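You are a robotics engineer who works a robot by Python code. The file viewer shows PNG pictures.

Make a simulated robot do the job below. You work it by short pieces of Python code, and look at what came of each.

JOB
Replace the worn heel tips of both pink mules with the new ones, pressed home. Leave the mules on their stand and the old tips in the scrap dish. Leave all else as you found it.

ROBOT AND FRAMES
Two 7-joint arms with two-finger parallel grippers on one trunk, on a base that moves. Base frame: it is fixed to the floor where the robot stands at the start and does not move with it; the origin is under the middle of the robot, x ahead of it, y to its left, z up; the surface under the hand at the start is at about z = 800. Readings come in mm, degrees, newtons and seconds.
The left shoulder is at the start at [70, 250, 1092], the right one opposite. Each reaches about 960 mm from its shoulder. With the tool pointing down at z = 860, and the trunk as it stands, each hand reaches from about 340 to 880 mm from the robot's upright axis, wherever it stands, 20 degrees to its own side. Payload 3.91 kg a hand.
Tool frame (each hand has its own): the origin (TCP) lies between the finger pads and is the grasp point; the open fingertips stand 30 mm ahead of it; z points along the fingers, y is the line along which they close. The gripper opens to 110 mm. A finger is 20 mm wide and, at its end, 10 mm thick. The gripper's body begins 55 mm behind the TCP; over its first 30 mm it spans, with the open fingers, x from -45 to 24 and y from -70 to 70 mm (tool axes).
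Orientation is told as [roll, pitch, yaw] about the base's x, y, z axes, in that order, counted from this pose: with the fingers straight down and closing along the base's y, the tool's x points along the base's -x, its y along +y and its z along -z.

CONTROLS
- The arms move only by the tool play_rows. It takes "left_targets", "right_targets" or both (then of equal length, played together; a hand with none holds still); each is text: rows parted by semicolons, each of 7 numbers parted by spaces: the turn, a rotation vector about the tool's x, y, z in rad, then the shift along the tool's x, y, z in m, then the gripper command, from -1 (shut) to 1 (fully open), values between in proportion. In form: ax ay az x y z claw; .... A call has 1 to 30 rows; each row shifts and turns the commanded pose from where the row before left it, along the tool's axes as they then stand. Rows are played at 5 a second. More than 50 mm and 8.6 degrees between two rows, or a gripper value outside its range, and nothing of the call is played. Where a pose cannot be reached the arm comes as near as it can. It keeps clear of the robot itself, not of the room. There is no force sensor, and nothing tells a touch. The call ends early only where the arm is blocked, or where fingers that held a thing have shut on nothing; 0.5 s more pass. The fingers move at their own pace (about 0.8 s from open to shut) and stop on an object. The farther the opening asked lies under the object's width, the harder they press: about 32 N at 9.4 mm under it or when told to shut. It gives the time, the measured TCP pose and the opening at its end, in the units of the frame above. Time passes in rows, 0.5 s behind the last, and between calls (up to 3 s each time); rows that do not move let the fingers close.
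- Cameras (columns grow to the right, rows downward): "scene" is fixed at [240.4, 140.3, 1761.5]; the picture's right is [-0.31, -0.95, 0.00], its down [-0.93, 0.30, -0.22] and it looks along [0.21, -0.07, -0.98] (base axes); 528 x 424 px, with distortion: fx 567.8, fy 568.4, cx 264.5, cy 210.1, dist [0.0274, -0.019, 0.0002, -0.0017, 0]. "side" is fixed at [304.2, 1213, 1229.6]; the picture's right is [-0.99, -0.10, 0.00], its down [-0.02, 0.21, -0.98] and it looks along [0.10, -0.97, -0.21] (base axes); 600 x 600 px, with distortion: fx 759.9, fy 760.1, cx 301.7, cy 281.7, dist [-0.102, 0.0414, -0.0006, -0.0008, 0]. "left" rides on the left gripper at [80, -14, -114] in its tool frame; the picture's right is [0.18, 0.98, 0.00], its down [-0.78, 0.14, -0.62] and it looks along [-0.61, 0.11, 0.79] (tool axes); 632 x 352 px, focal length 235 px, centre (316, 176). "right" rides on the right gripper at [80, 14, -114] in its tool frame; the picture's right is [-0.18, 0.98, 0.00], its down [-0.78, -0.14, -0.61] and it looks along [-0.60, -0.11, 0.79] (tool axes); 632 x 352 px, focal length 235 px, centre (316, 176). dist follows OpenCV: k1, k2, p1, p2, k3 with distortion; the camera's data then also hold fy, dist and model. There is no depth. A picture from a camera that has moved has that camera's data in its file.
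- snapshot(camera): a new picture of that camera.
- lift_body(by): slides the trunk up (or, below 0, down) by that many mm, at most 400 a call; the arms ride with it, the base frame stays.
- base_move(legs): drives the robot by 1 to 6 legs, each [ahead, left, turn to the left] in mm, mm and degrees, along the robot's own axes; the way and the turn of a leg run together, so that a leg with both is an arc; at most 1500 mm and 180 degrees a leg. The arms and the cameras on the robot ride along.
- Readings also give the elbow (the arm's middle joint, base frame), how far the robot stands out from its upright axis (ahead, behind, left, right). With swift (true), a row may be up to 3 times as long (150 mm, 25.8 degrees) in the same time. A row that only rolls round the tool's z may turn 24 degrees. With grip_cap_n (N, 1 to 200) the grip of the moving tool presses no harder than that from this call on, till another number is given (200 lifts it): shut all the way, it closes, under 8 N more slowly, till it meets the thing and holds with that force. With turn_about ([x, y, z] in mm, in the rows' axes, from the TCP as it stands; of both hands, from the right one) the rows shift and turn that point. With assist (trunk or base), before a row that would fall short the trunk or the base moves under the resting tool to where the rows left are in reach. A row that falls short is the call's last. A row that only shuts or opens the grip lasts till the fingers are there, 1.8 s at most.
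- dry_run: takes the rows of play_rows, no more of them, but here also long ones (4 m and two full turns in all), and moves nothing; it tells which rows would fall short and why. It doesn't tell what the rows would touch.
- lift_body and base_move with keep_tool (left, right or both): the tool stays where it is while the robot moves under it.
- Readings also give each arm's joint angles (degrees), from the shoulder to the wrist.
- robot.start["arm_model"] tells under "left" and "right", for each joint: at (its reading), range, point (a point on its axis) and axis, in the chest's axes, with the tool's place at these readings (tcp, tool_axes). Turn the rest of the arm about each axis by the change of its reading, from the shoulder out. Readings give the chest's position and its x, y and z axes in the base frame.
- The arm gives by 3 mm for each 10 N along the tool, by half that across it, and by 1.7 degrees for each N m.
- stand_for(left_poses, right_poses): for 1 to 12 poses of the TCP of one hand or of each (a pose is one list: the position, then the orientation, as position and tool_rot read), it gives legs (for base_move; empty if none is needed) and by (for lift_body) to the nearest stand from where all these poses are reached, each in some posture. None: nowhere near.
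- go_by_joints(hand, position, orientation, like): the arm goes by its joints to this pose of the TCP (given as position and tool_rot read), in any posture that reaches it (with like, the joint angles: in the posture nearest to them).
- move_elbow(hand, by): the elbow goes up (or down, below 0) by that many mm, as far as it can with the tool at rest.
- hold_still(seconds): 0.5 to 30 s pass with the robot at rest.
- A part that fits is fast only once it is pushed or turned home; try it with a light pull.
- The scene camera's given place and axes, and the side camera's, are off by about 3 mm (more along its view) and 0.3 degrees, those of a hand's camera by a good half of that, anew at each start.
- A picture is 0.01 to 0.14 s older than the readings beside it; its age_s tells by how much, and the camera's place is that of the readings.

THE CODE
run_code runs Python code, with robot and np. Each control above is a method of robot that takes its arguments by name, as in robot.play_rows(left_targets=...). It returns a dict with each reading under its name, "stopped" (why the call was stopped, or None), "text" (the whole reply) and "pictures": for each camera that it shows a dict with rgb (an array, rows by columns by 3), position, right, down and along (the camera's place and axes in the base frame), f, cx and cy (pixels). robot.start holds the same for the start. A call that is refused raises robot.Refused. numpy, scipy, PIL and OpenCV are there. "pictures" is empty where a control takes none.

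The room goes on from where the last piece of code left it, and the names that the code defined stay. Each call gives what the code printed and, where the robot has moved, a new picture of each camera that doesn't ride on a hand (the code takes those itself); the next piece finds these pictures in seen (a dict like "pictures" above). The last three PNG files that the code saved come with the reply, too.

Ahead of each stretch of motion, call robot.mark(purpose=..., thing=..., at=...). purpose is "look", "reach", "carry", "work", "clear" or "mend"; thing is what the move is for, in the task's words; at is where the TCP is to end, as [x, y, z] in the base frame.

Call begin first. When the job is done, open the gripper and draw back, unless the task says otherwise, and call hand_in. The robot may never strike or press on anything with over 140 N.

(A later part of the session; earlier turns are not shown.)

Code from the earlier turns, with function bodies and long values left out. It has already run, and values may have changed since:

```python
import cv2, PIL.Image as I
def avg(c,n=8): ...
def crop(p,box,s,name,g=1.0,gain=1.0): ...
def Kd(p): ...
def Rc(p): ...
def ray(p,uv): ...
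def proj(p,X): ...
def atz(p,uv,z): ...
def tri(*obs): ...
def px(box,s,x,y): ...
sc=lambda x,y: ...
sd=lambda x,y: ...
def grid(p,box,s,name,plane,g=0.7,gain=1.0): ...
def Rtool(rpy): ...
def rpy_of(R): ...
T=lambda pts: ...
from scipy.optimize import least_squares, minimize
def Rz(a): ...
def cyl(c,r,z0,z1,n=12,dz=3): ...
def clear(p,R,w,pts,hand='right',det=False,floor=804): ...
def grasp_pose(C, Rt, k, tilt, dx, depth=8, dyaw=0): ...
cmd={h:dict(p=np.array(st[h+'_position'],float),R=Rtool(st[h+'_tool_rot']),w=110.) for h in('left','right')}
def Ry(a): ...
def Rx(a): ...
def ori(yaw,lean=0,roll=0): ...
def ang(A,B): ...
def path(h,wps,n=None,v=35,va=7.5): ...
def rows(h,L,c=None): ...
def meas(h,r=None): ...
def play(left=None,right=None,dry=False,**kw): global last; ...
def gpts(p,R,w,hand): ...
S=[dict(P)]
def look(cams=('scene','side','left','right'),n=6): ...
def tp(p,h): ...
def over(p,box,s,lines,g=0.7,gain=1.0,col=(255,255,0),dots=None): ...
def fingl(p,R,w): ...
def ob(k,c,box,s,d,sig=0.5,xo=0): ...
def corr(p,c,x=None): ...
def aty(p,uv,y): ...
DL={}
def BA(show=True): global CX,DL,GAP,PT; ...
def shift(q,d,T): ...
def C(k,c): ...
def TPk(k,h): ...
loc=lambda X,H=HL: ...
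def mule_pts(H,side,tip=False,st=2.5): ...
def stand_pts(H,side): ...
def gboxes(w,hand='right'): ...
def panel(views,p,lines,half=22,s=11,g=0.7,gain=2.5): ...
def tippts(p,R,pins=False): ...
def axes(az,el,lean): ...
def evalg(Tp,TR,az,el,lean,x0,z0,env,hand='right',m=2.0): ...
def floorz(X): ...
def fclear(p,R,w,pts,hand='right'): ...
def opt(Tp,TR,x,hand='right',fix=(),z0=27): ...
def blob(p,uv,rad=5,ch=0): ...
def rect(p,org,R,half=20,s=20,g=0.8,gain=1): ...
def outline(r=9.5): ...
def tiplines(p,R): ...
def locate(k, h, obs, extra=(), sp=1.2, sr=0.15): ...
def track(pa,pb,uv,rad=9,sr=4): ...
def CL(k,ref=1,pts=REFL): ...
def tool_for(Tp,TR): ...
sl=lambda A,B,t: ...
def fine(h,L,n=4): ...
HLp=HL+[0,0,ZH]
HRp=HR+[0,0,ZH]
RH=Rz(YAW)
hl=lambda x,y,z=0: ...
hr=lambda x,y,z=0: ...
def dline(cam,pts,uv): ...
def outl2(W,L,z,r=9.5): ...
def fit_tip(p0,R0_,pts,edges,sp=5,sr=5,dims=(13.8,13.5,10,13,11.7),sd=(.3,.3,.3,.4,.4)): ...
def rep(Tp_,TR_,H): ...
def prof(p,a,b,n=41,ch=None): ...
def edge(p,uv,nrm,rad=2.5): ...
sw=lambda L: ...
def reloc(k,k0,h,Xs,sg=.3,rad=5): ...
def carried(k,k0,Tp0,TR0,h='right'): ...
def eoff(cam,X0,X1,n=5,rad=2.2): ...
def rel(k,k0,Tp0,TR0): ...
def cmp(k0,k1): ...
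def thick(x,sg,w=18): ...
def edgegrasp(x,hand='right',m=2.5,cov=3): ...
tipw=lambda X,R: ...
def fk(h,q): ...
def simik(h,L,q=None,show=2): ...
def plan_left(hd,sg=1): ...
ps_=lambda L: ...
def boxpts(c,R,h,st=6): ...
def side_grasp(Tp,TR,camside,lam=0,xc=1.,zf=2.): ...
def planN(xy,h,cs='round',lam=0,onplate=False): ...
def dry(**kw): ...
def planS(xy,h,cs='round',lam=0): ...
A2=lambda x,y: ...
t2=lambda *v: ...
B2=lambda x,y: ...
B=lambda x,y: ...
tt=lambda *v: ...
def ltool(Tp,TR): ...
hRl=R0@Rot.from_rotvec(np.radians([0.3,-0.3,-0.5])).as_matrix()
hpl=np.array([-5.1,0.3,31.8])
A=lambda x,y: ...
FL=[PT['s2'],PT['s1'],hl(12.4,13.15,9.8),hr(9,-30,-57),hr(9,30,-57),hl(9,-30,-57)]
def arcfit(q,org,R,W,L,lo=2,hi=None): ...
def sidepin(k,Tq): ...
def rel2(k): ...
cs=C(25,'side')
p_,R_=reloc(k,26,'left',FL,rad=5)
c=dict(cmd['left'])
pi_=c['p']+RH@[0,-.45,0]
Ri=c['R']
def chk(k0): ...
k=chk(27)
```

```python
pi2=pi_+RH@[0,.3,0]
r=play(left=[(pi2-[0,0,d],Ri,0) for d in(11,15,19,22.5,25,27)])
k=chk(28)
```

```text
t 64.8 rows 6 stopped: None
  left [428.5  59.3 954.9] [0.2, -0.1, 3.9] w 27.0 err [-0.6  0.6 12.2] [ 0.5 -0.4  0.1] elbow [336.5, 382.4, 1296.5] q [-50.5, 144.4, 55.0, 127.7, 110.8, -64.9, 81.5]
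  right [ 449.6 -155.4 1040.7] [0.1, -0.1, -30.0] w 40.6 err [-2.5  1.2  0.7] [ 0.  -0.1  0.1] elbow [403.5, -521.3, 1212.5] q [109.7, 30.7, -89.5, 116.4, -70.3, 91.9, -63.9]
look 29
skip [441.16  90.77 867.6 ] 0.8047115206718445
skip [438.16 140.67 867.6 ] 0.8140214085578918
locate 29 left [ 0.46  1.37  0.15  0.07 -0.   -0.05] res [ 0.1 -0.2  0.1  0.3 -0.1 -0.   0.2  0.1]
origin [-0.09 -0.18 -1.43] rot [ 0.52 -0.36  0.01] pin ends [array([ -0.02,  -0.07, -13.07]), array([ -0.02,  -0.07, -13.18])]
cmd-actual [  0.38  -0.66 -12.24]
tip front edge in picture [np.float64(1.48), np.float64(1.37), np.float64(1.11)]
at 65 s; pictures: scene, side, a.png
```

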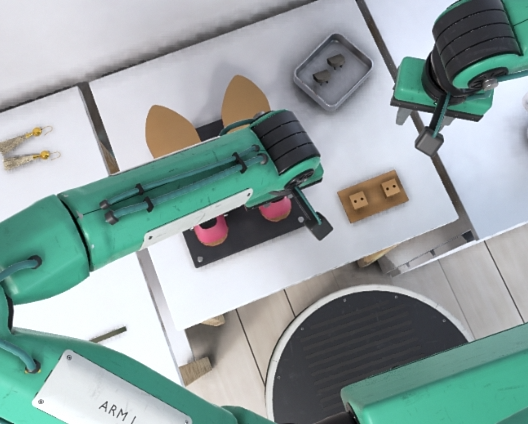

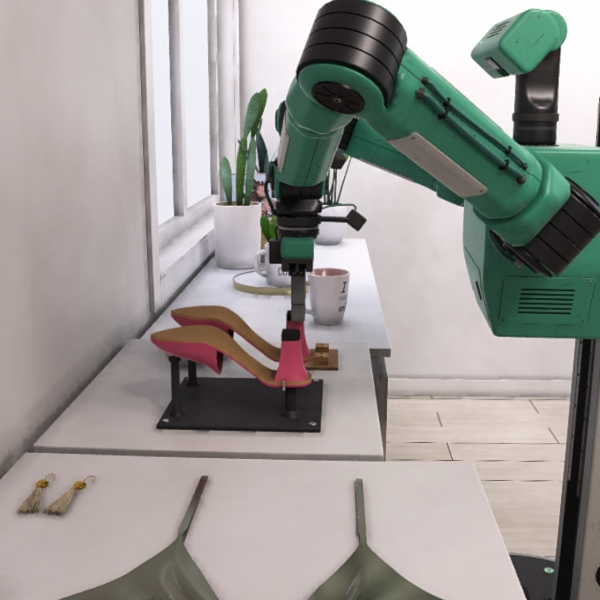

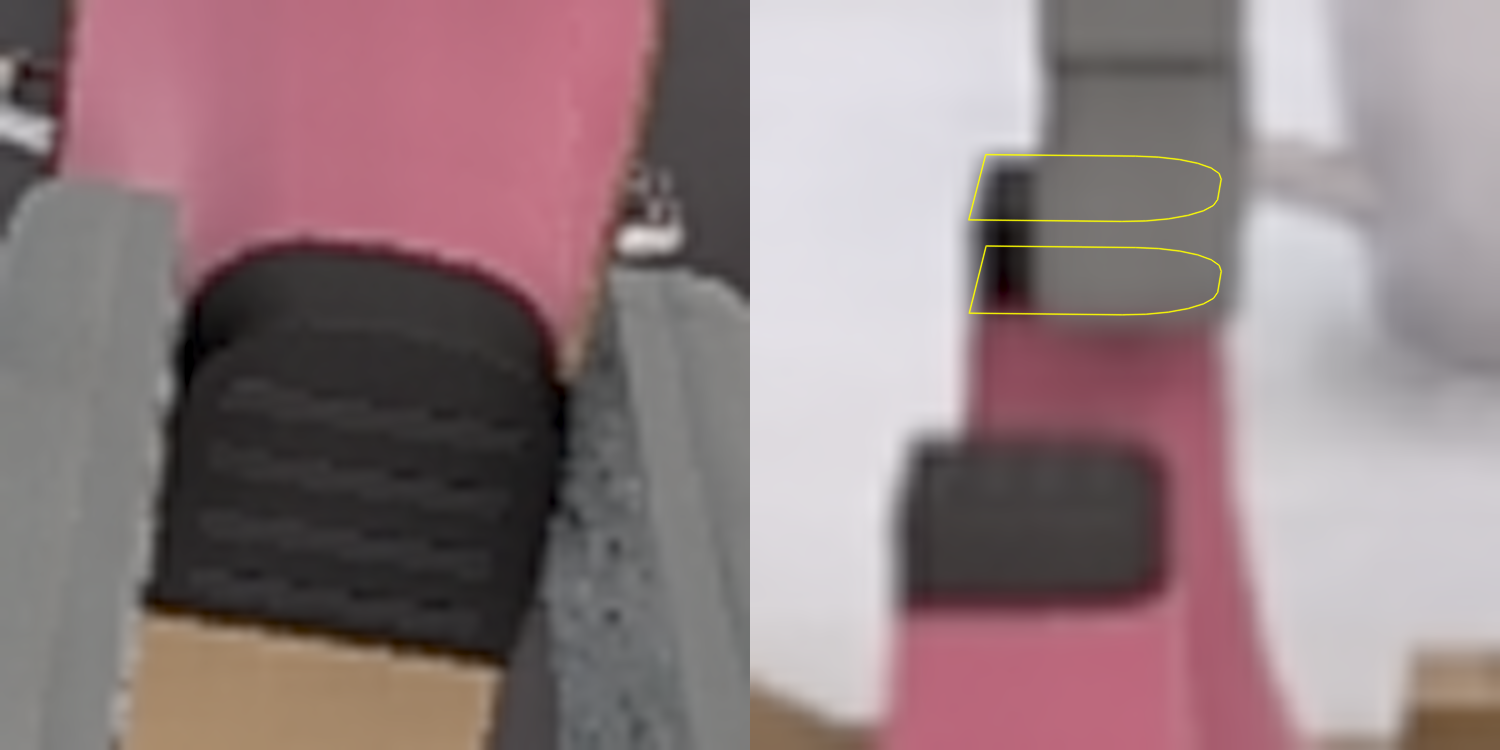

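```python
robot.mark(purpose='work',thing='light pull on the new heel tip of the right mule',at=(pi2-[0,0,14.8]).tolist())
r=play(left=[(pi2-[0,0,d],Ri,0) for d in(21,16,13.5,12.4)])
k=chk(29)
```

```text
t 65.6 rows 4 stopped: None
  left [428.9  59.4 955.2] [0.0, 0.6, 3.9] w 26.8 err [-0.2  0.7 -2.1] [0.3 0.3 0.1] elbow [335.0, 384.7, 1297.0] q [-50.2, 144.2, 55.0, 127.8, 111.7, -65.0, 81.0]
  right [ 450.  -156.2 1041. ] [0.0, 0.0, -30.0] w 40.6 err [-2.1  0.4  1. ] [-0.   0.   0.1] elbow [400.2, -523.4, 1213.5] q [109.9, 30.7, -89.3, 116.5, -70.1, 92.0, -63.8]
look 30
locate 30 left [ 0.63  2.04  0.64  0.13 -0.06 -0.  ] res [ 0.3  0.8 -0.1 -0.4  0.1  0.   0.2 -1.2 -1.1  0.4  0.9  0.7]
origin [ 0.33  0.03 -1.45] rot [0.38 0.38 0.03] pin ends [array([  0.25,   0.11, -13.11]), array([  0.26,   0.11, -13.19])]
cmd-actual [-0.44 -0.99  2.32]
tip front edge in picture [np.float64(1.49), np.float64(1.36), np.float64(1.11)]
at 66 s; pictures: scene, side, a.png
```

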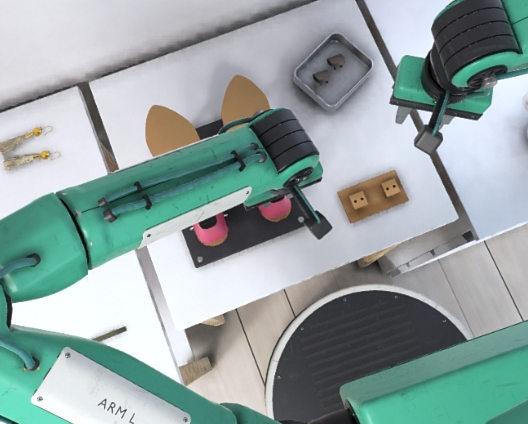

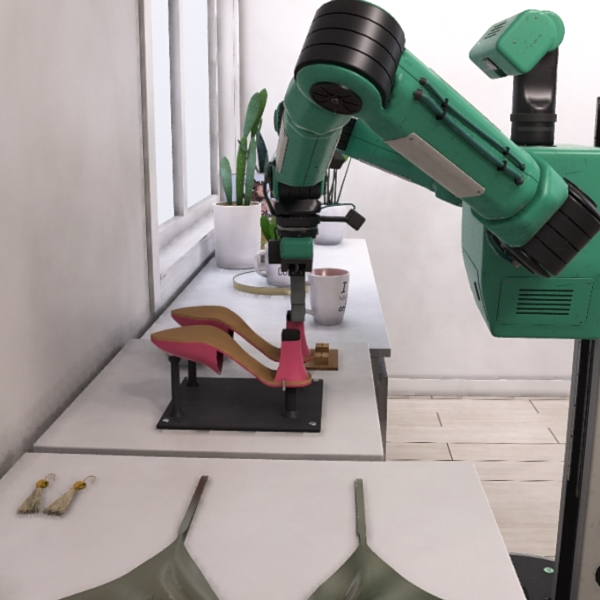

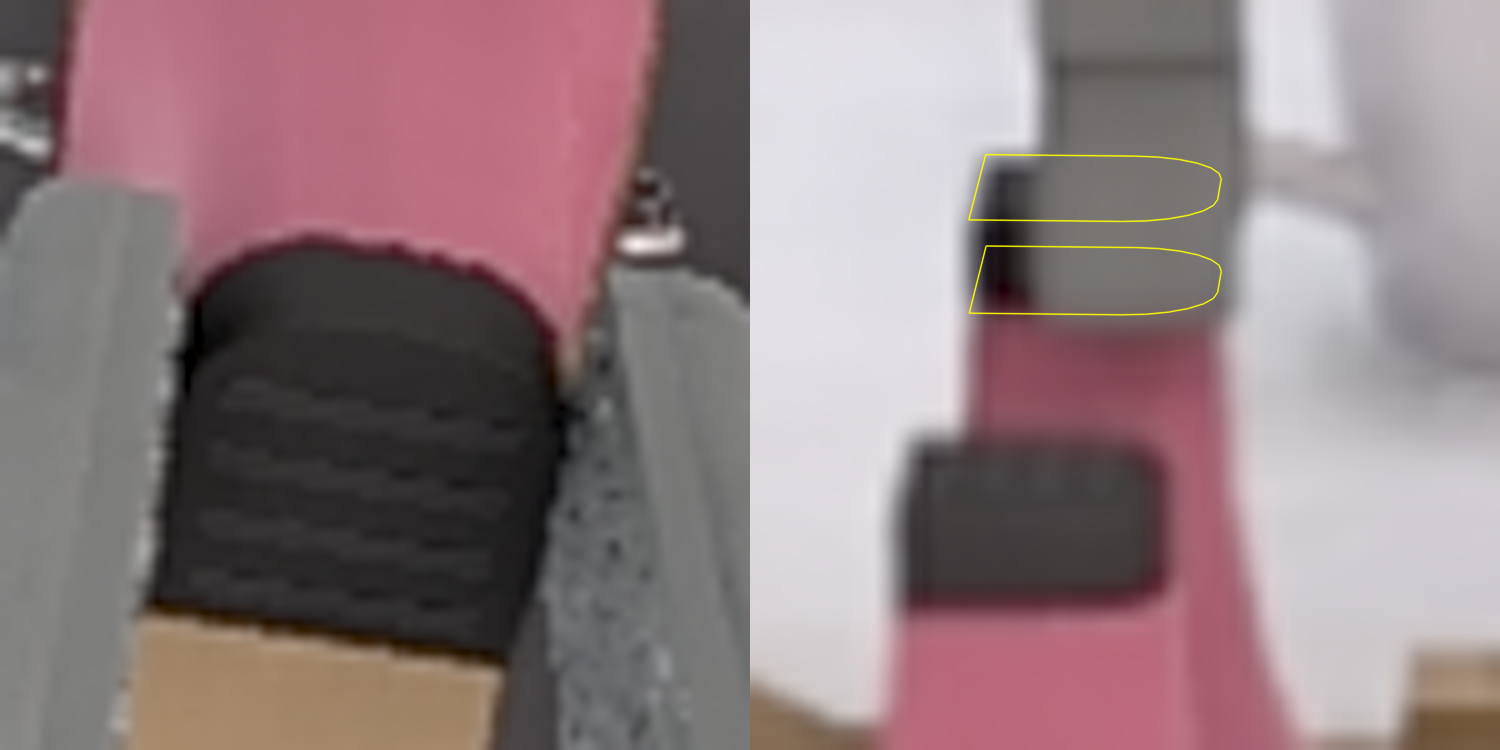

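```python
for k in(0,28,29,30):
    cs=C(k,'side'); print(k,'right tip top edge px',[round(edge(cs,proj(cs,hr(x,-13.2,9.8+(6.7 if k==28 else 0)))[0],[0,1],2.5),2) for x in(10.5,)],'left',[round(edge(cs,proj(cs,hl(x,-13.2,9.8))[0],[0,1],2.5),2) for x in(10.5,)])
q=C(30,'left')
print('front top edge',eoff(q,hr(12.4,-8,9.8),hr(12.4,8,9.8))[0],'px/mm',proj(q,hr(12.4,0,10.8))-proj(q,hr(12.4,0,9.8)))
q=C(28,'left'); print('at 6.7',eoff(q,hr(12.4,-8,16.5),hr(12.4,8,16.5))[0])
q=C(30,'left'); print('left mule',eoff(q,hl(12.4,-8,9.8),hl(12.4,4,9.8))[0])
I.fromarray(over(q,(270,90,560,210),5,tiplines(HRp,RH)[:2]+tiplines(HLp,RH)[:2],0.6)).save('a.png')
```

```text
0 right tip top edge px [np.float64(0.52)] left [np.float64(0.24)]
28 right tip top edge px [np.float64(0.41)] left [np.float64(-0.15)]
29 right tip top edge px [np.float64(0.03)] left [np.float64(-0.15)]
30 right tip top edge px [np.float64(0.01)] left [np.float64(-0.15)]
front top edge [ 0.02  0.07 -0.09 -0.11 -0.11] px/mm [[-0.01  0.84]]
at 6.7 [-0.39 -0.34 -0.25 -0.26 -0.15]
left mule [-0.15  0.17 -0.05  0.15 -0.02]
at 66 s; pictures: a.png
```

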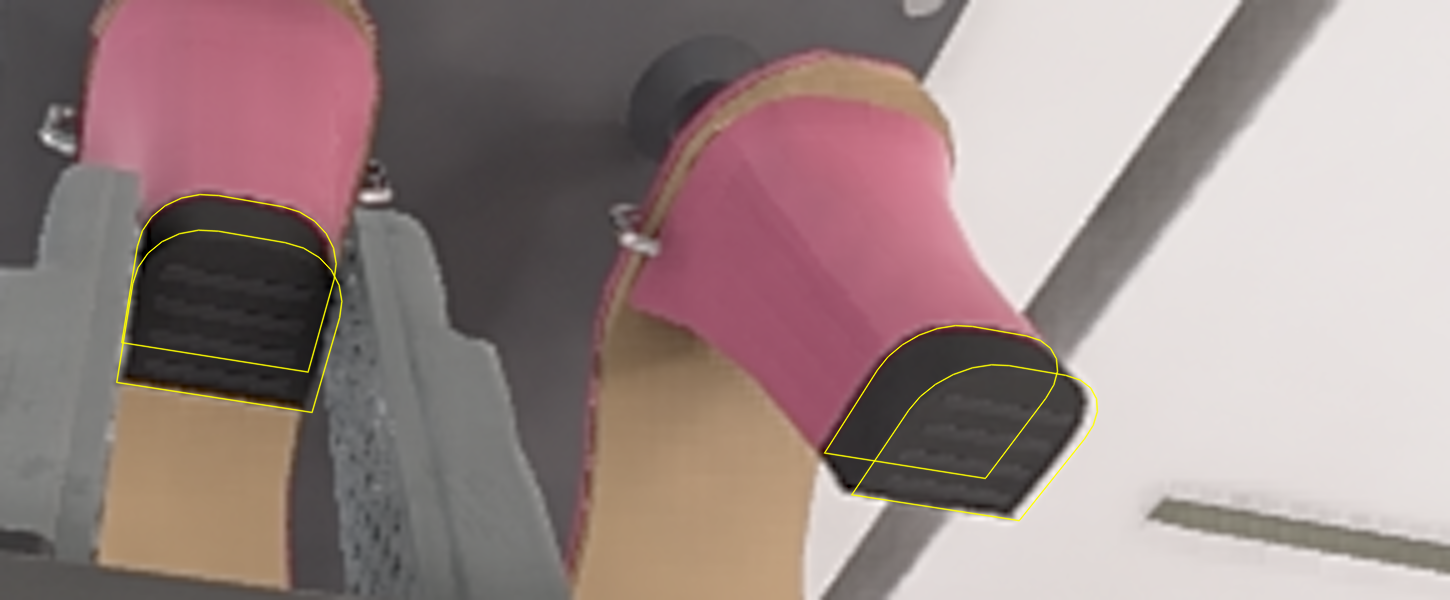

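```python
pn=pi2-[0,0,14.7]; pe=np.array([435,130,1075.])
robot.mark(purpose='clear',thing='new heel tip on the right mule',at=pe.tolist())
L=[(pn,Ri,0),(pn,Ri,45)]
sv=dict(cmd['left']); cmd['left']=dict(p=pn,R=Ri,w=45); L+=path('left',[(pn+[0,0,30],Ri,60),(pe,Ri,110)],n=7); cmd['left']=sv
c=cmd['right']; Rr2=[(c['p'],c['R'],w) for w in [40,40]+list(np.linspace(50,110,7))]
t=dry(left=L,right=Rr2); print(t)
if t.startswith('every'):
    r=play(left=L,right=Rr2)
    V=look()
    crop(V['side'],(140,270,360,440),6,'a.png',0.7)
    crop(V['left'],(0,0,632,352),2,'b.png',0.8)
    I.fromarray(np.hstack([crop(S[0]['scene'],(130,20,430,280),2.5,None),crop(V['scene'],(130,20,430,280),2.5,None)])).save('c.png')
    cs=C(-1,'side'); print([[round(edge(cs,proj(cs,f(x,-13.2,9.8))[0],[0,1],2.5),2) for x in(8,4,0)] for f in(hr,hl)])
```

```text
every row is in reach
t 68.1 rows 9 stopped: None
  left [ 435.1  131.3 1073.4] [-0.1, 0.5, 3.8] w 109.9 err [ 0.1  1.3 -1.6] [ 0.2  0.2 -0. ] elbow [250.6, 449.0, 1299.4] q [-38.8, 131.2, 59.6, 123.4, 122.7, -82.8, 67.4]
  right [ 449.6 -156.5 1040.7] [-0.1, -0.1, -30.0] w 109.8 err [-2.5  0.1  0.7] [-0.1 -0.   0.1] elbow [400.2, -523.4, 1213.5] q [109.9, 30.8, -89.3, 116.6, -70.0, 92.2, -63.8]
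look 31
[[np.float64(-0.08), np.float64(-0.11), np.float64(-0.13)], [np.float64(-0.32), np.float64(-0.3), np.float64(-0.27)]]
at 68 s; pictures: scene, side, a.png, b.png, c.png
```

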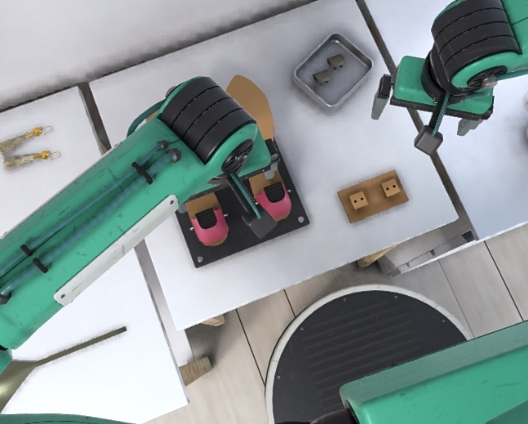

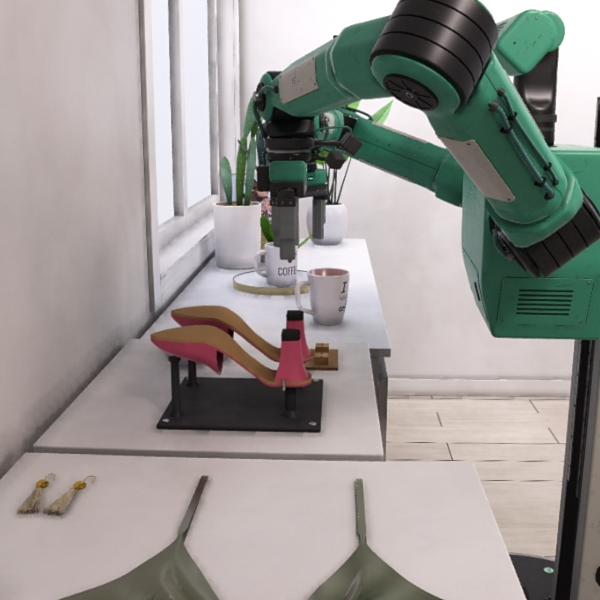

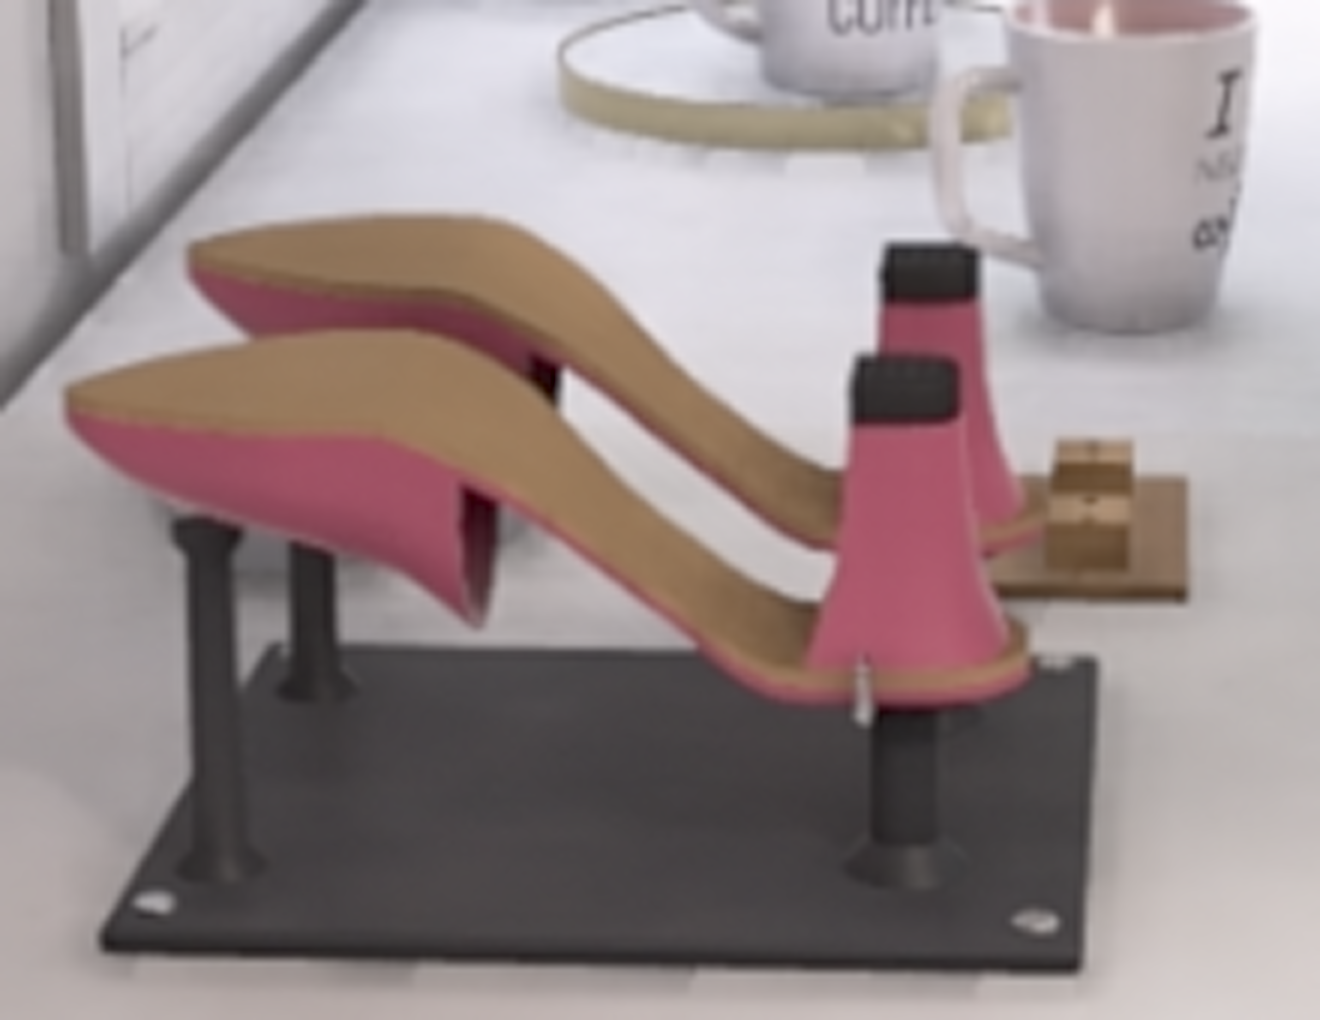

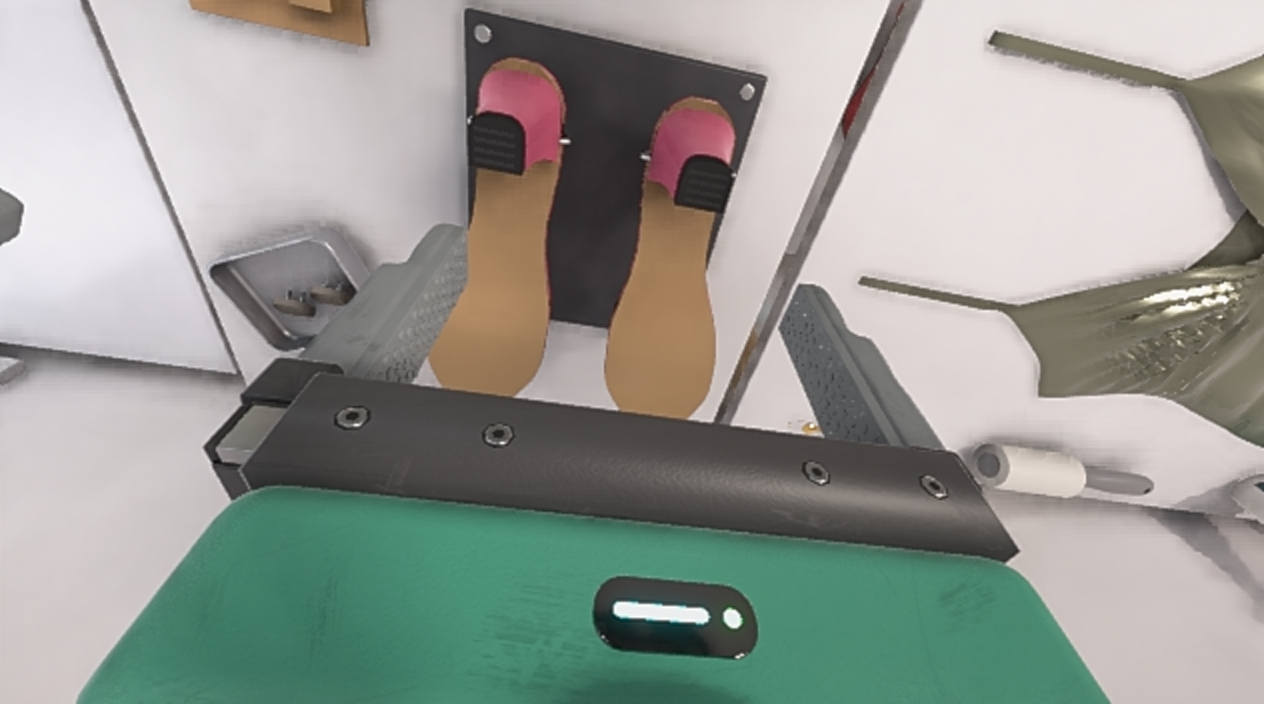

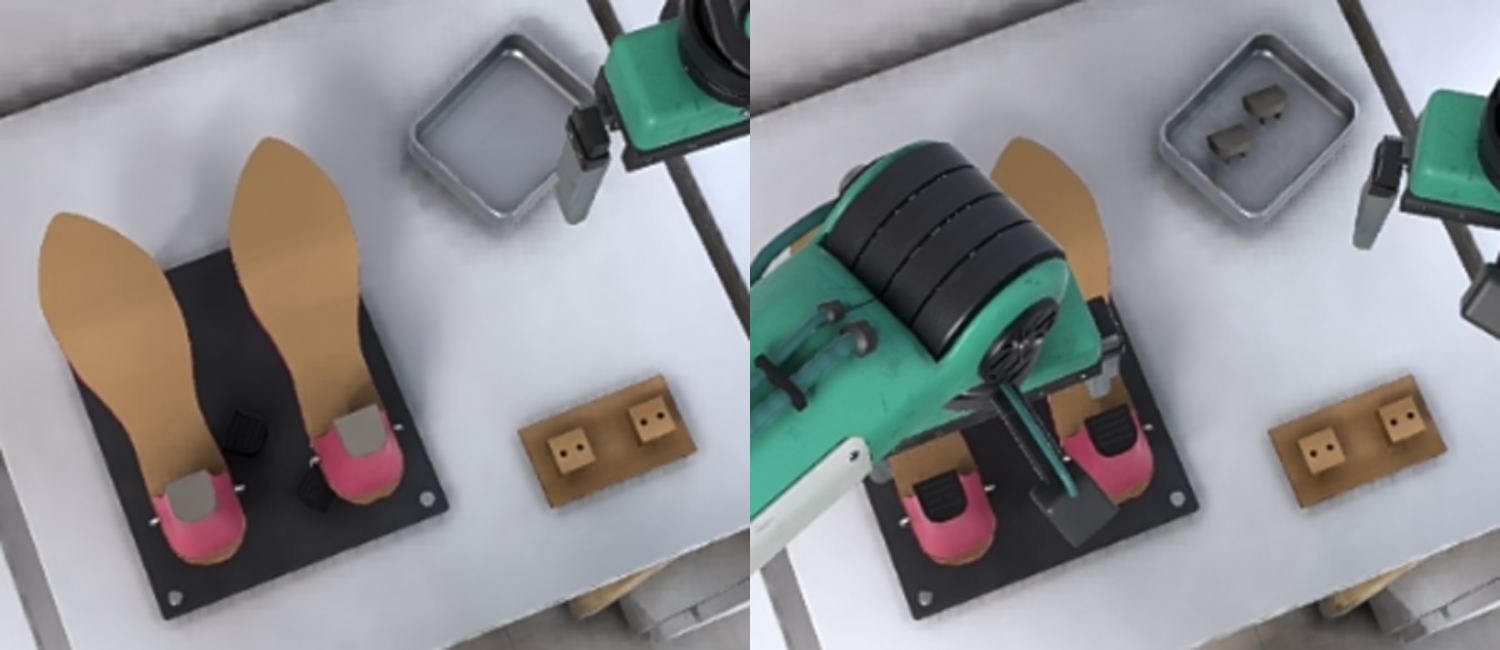

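Request:
hand_in()

```text
Handed in.
```

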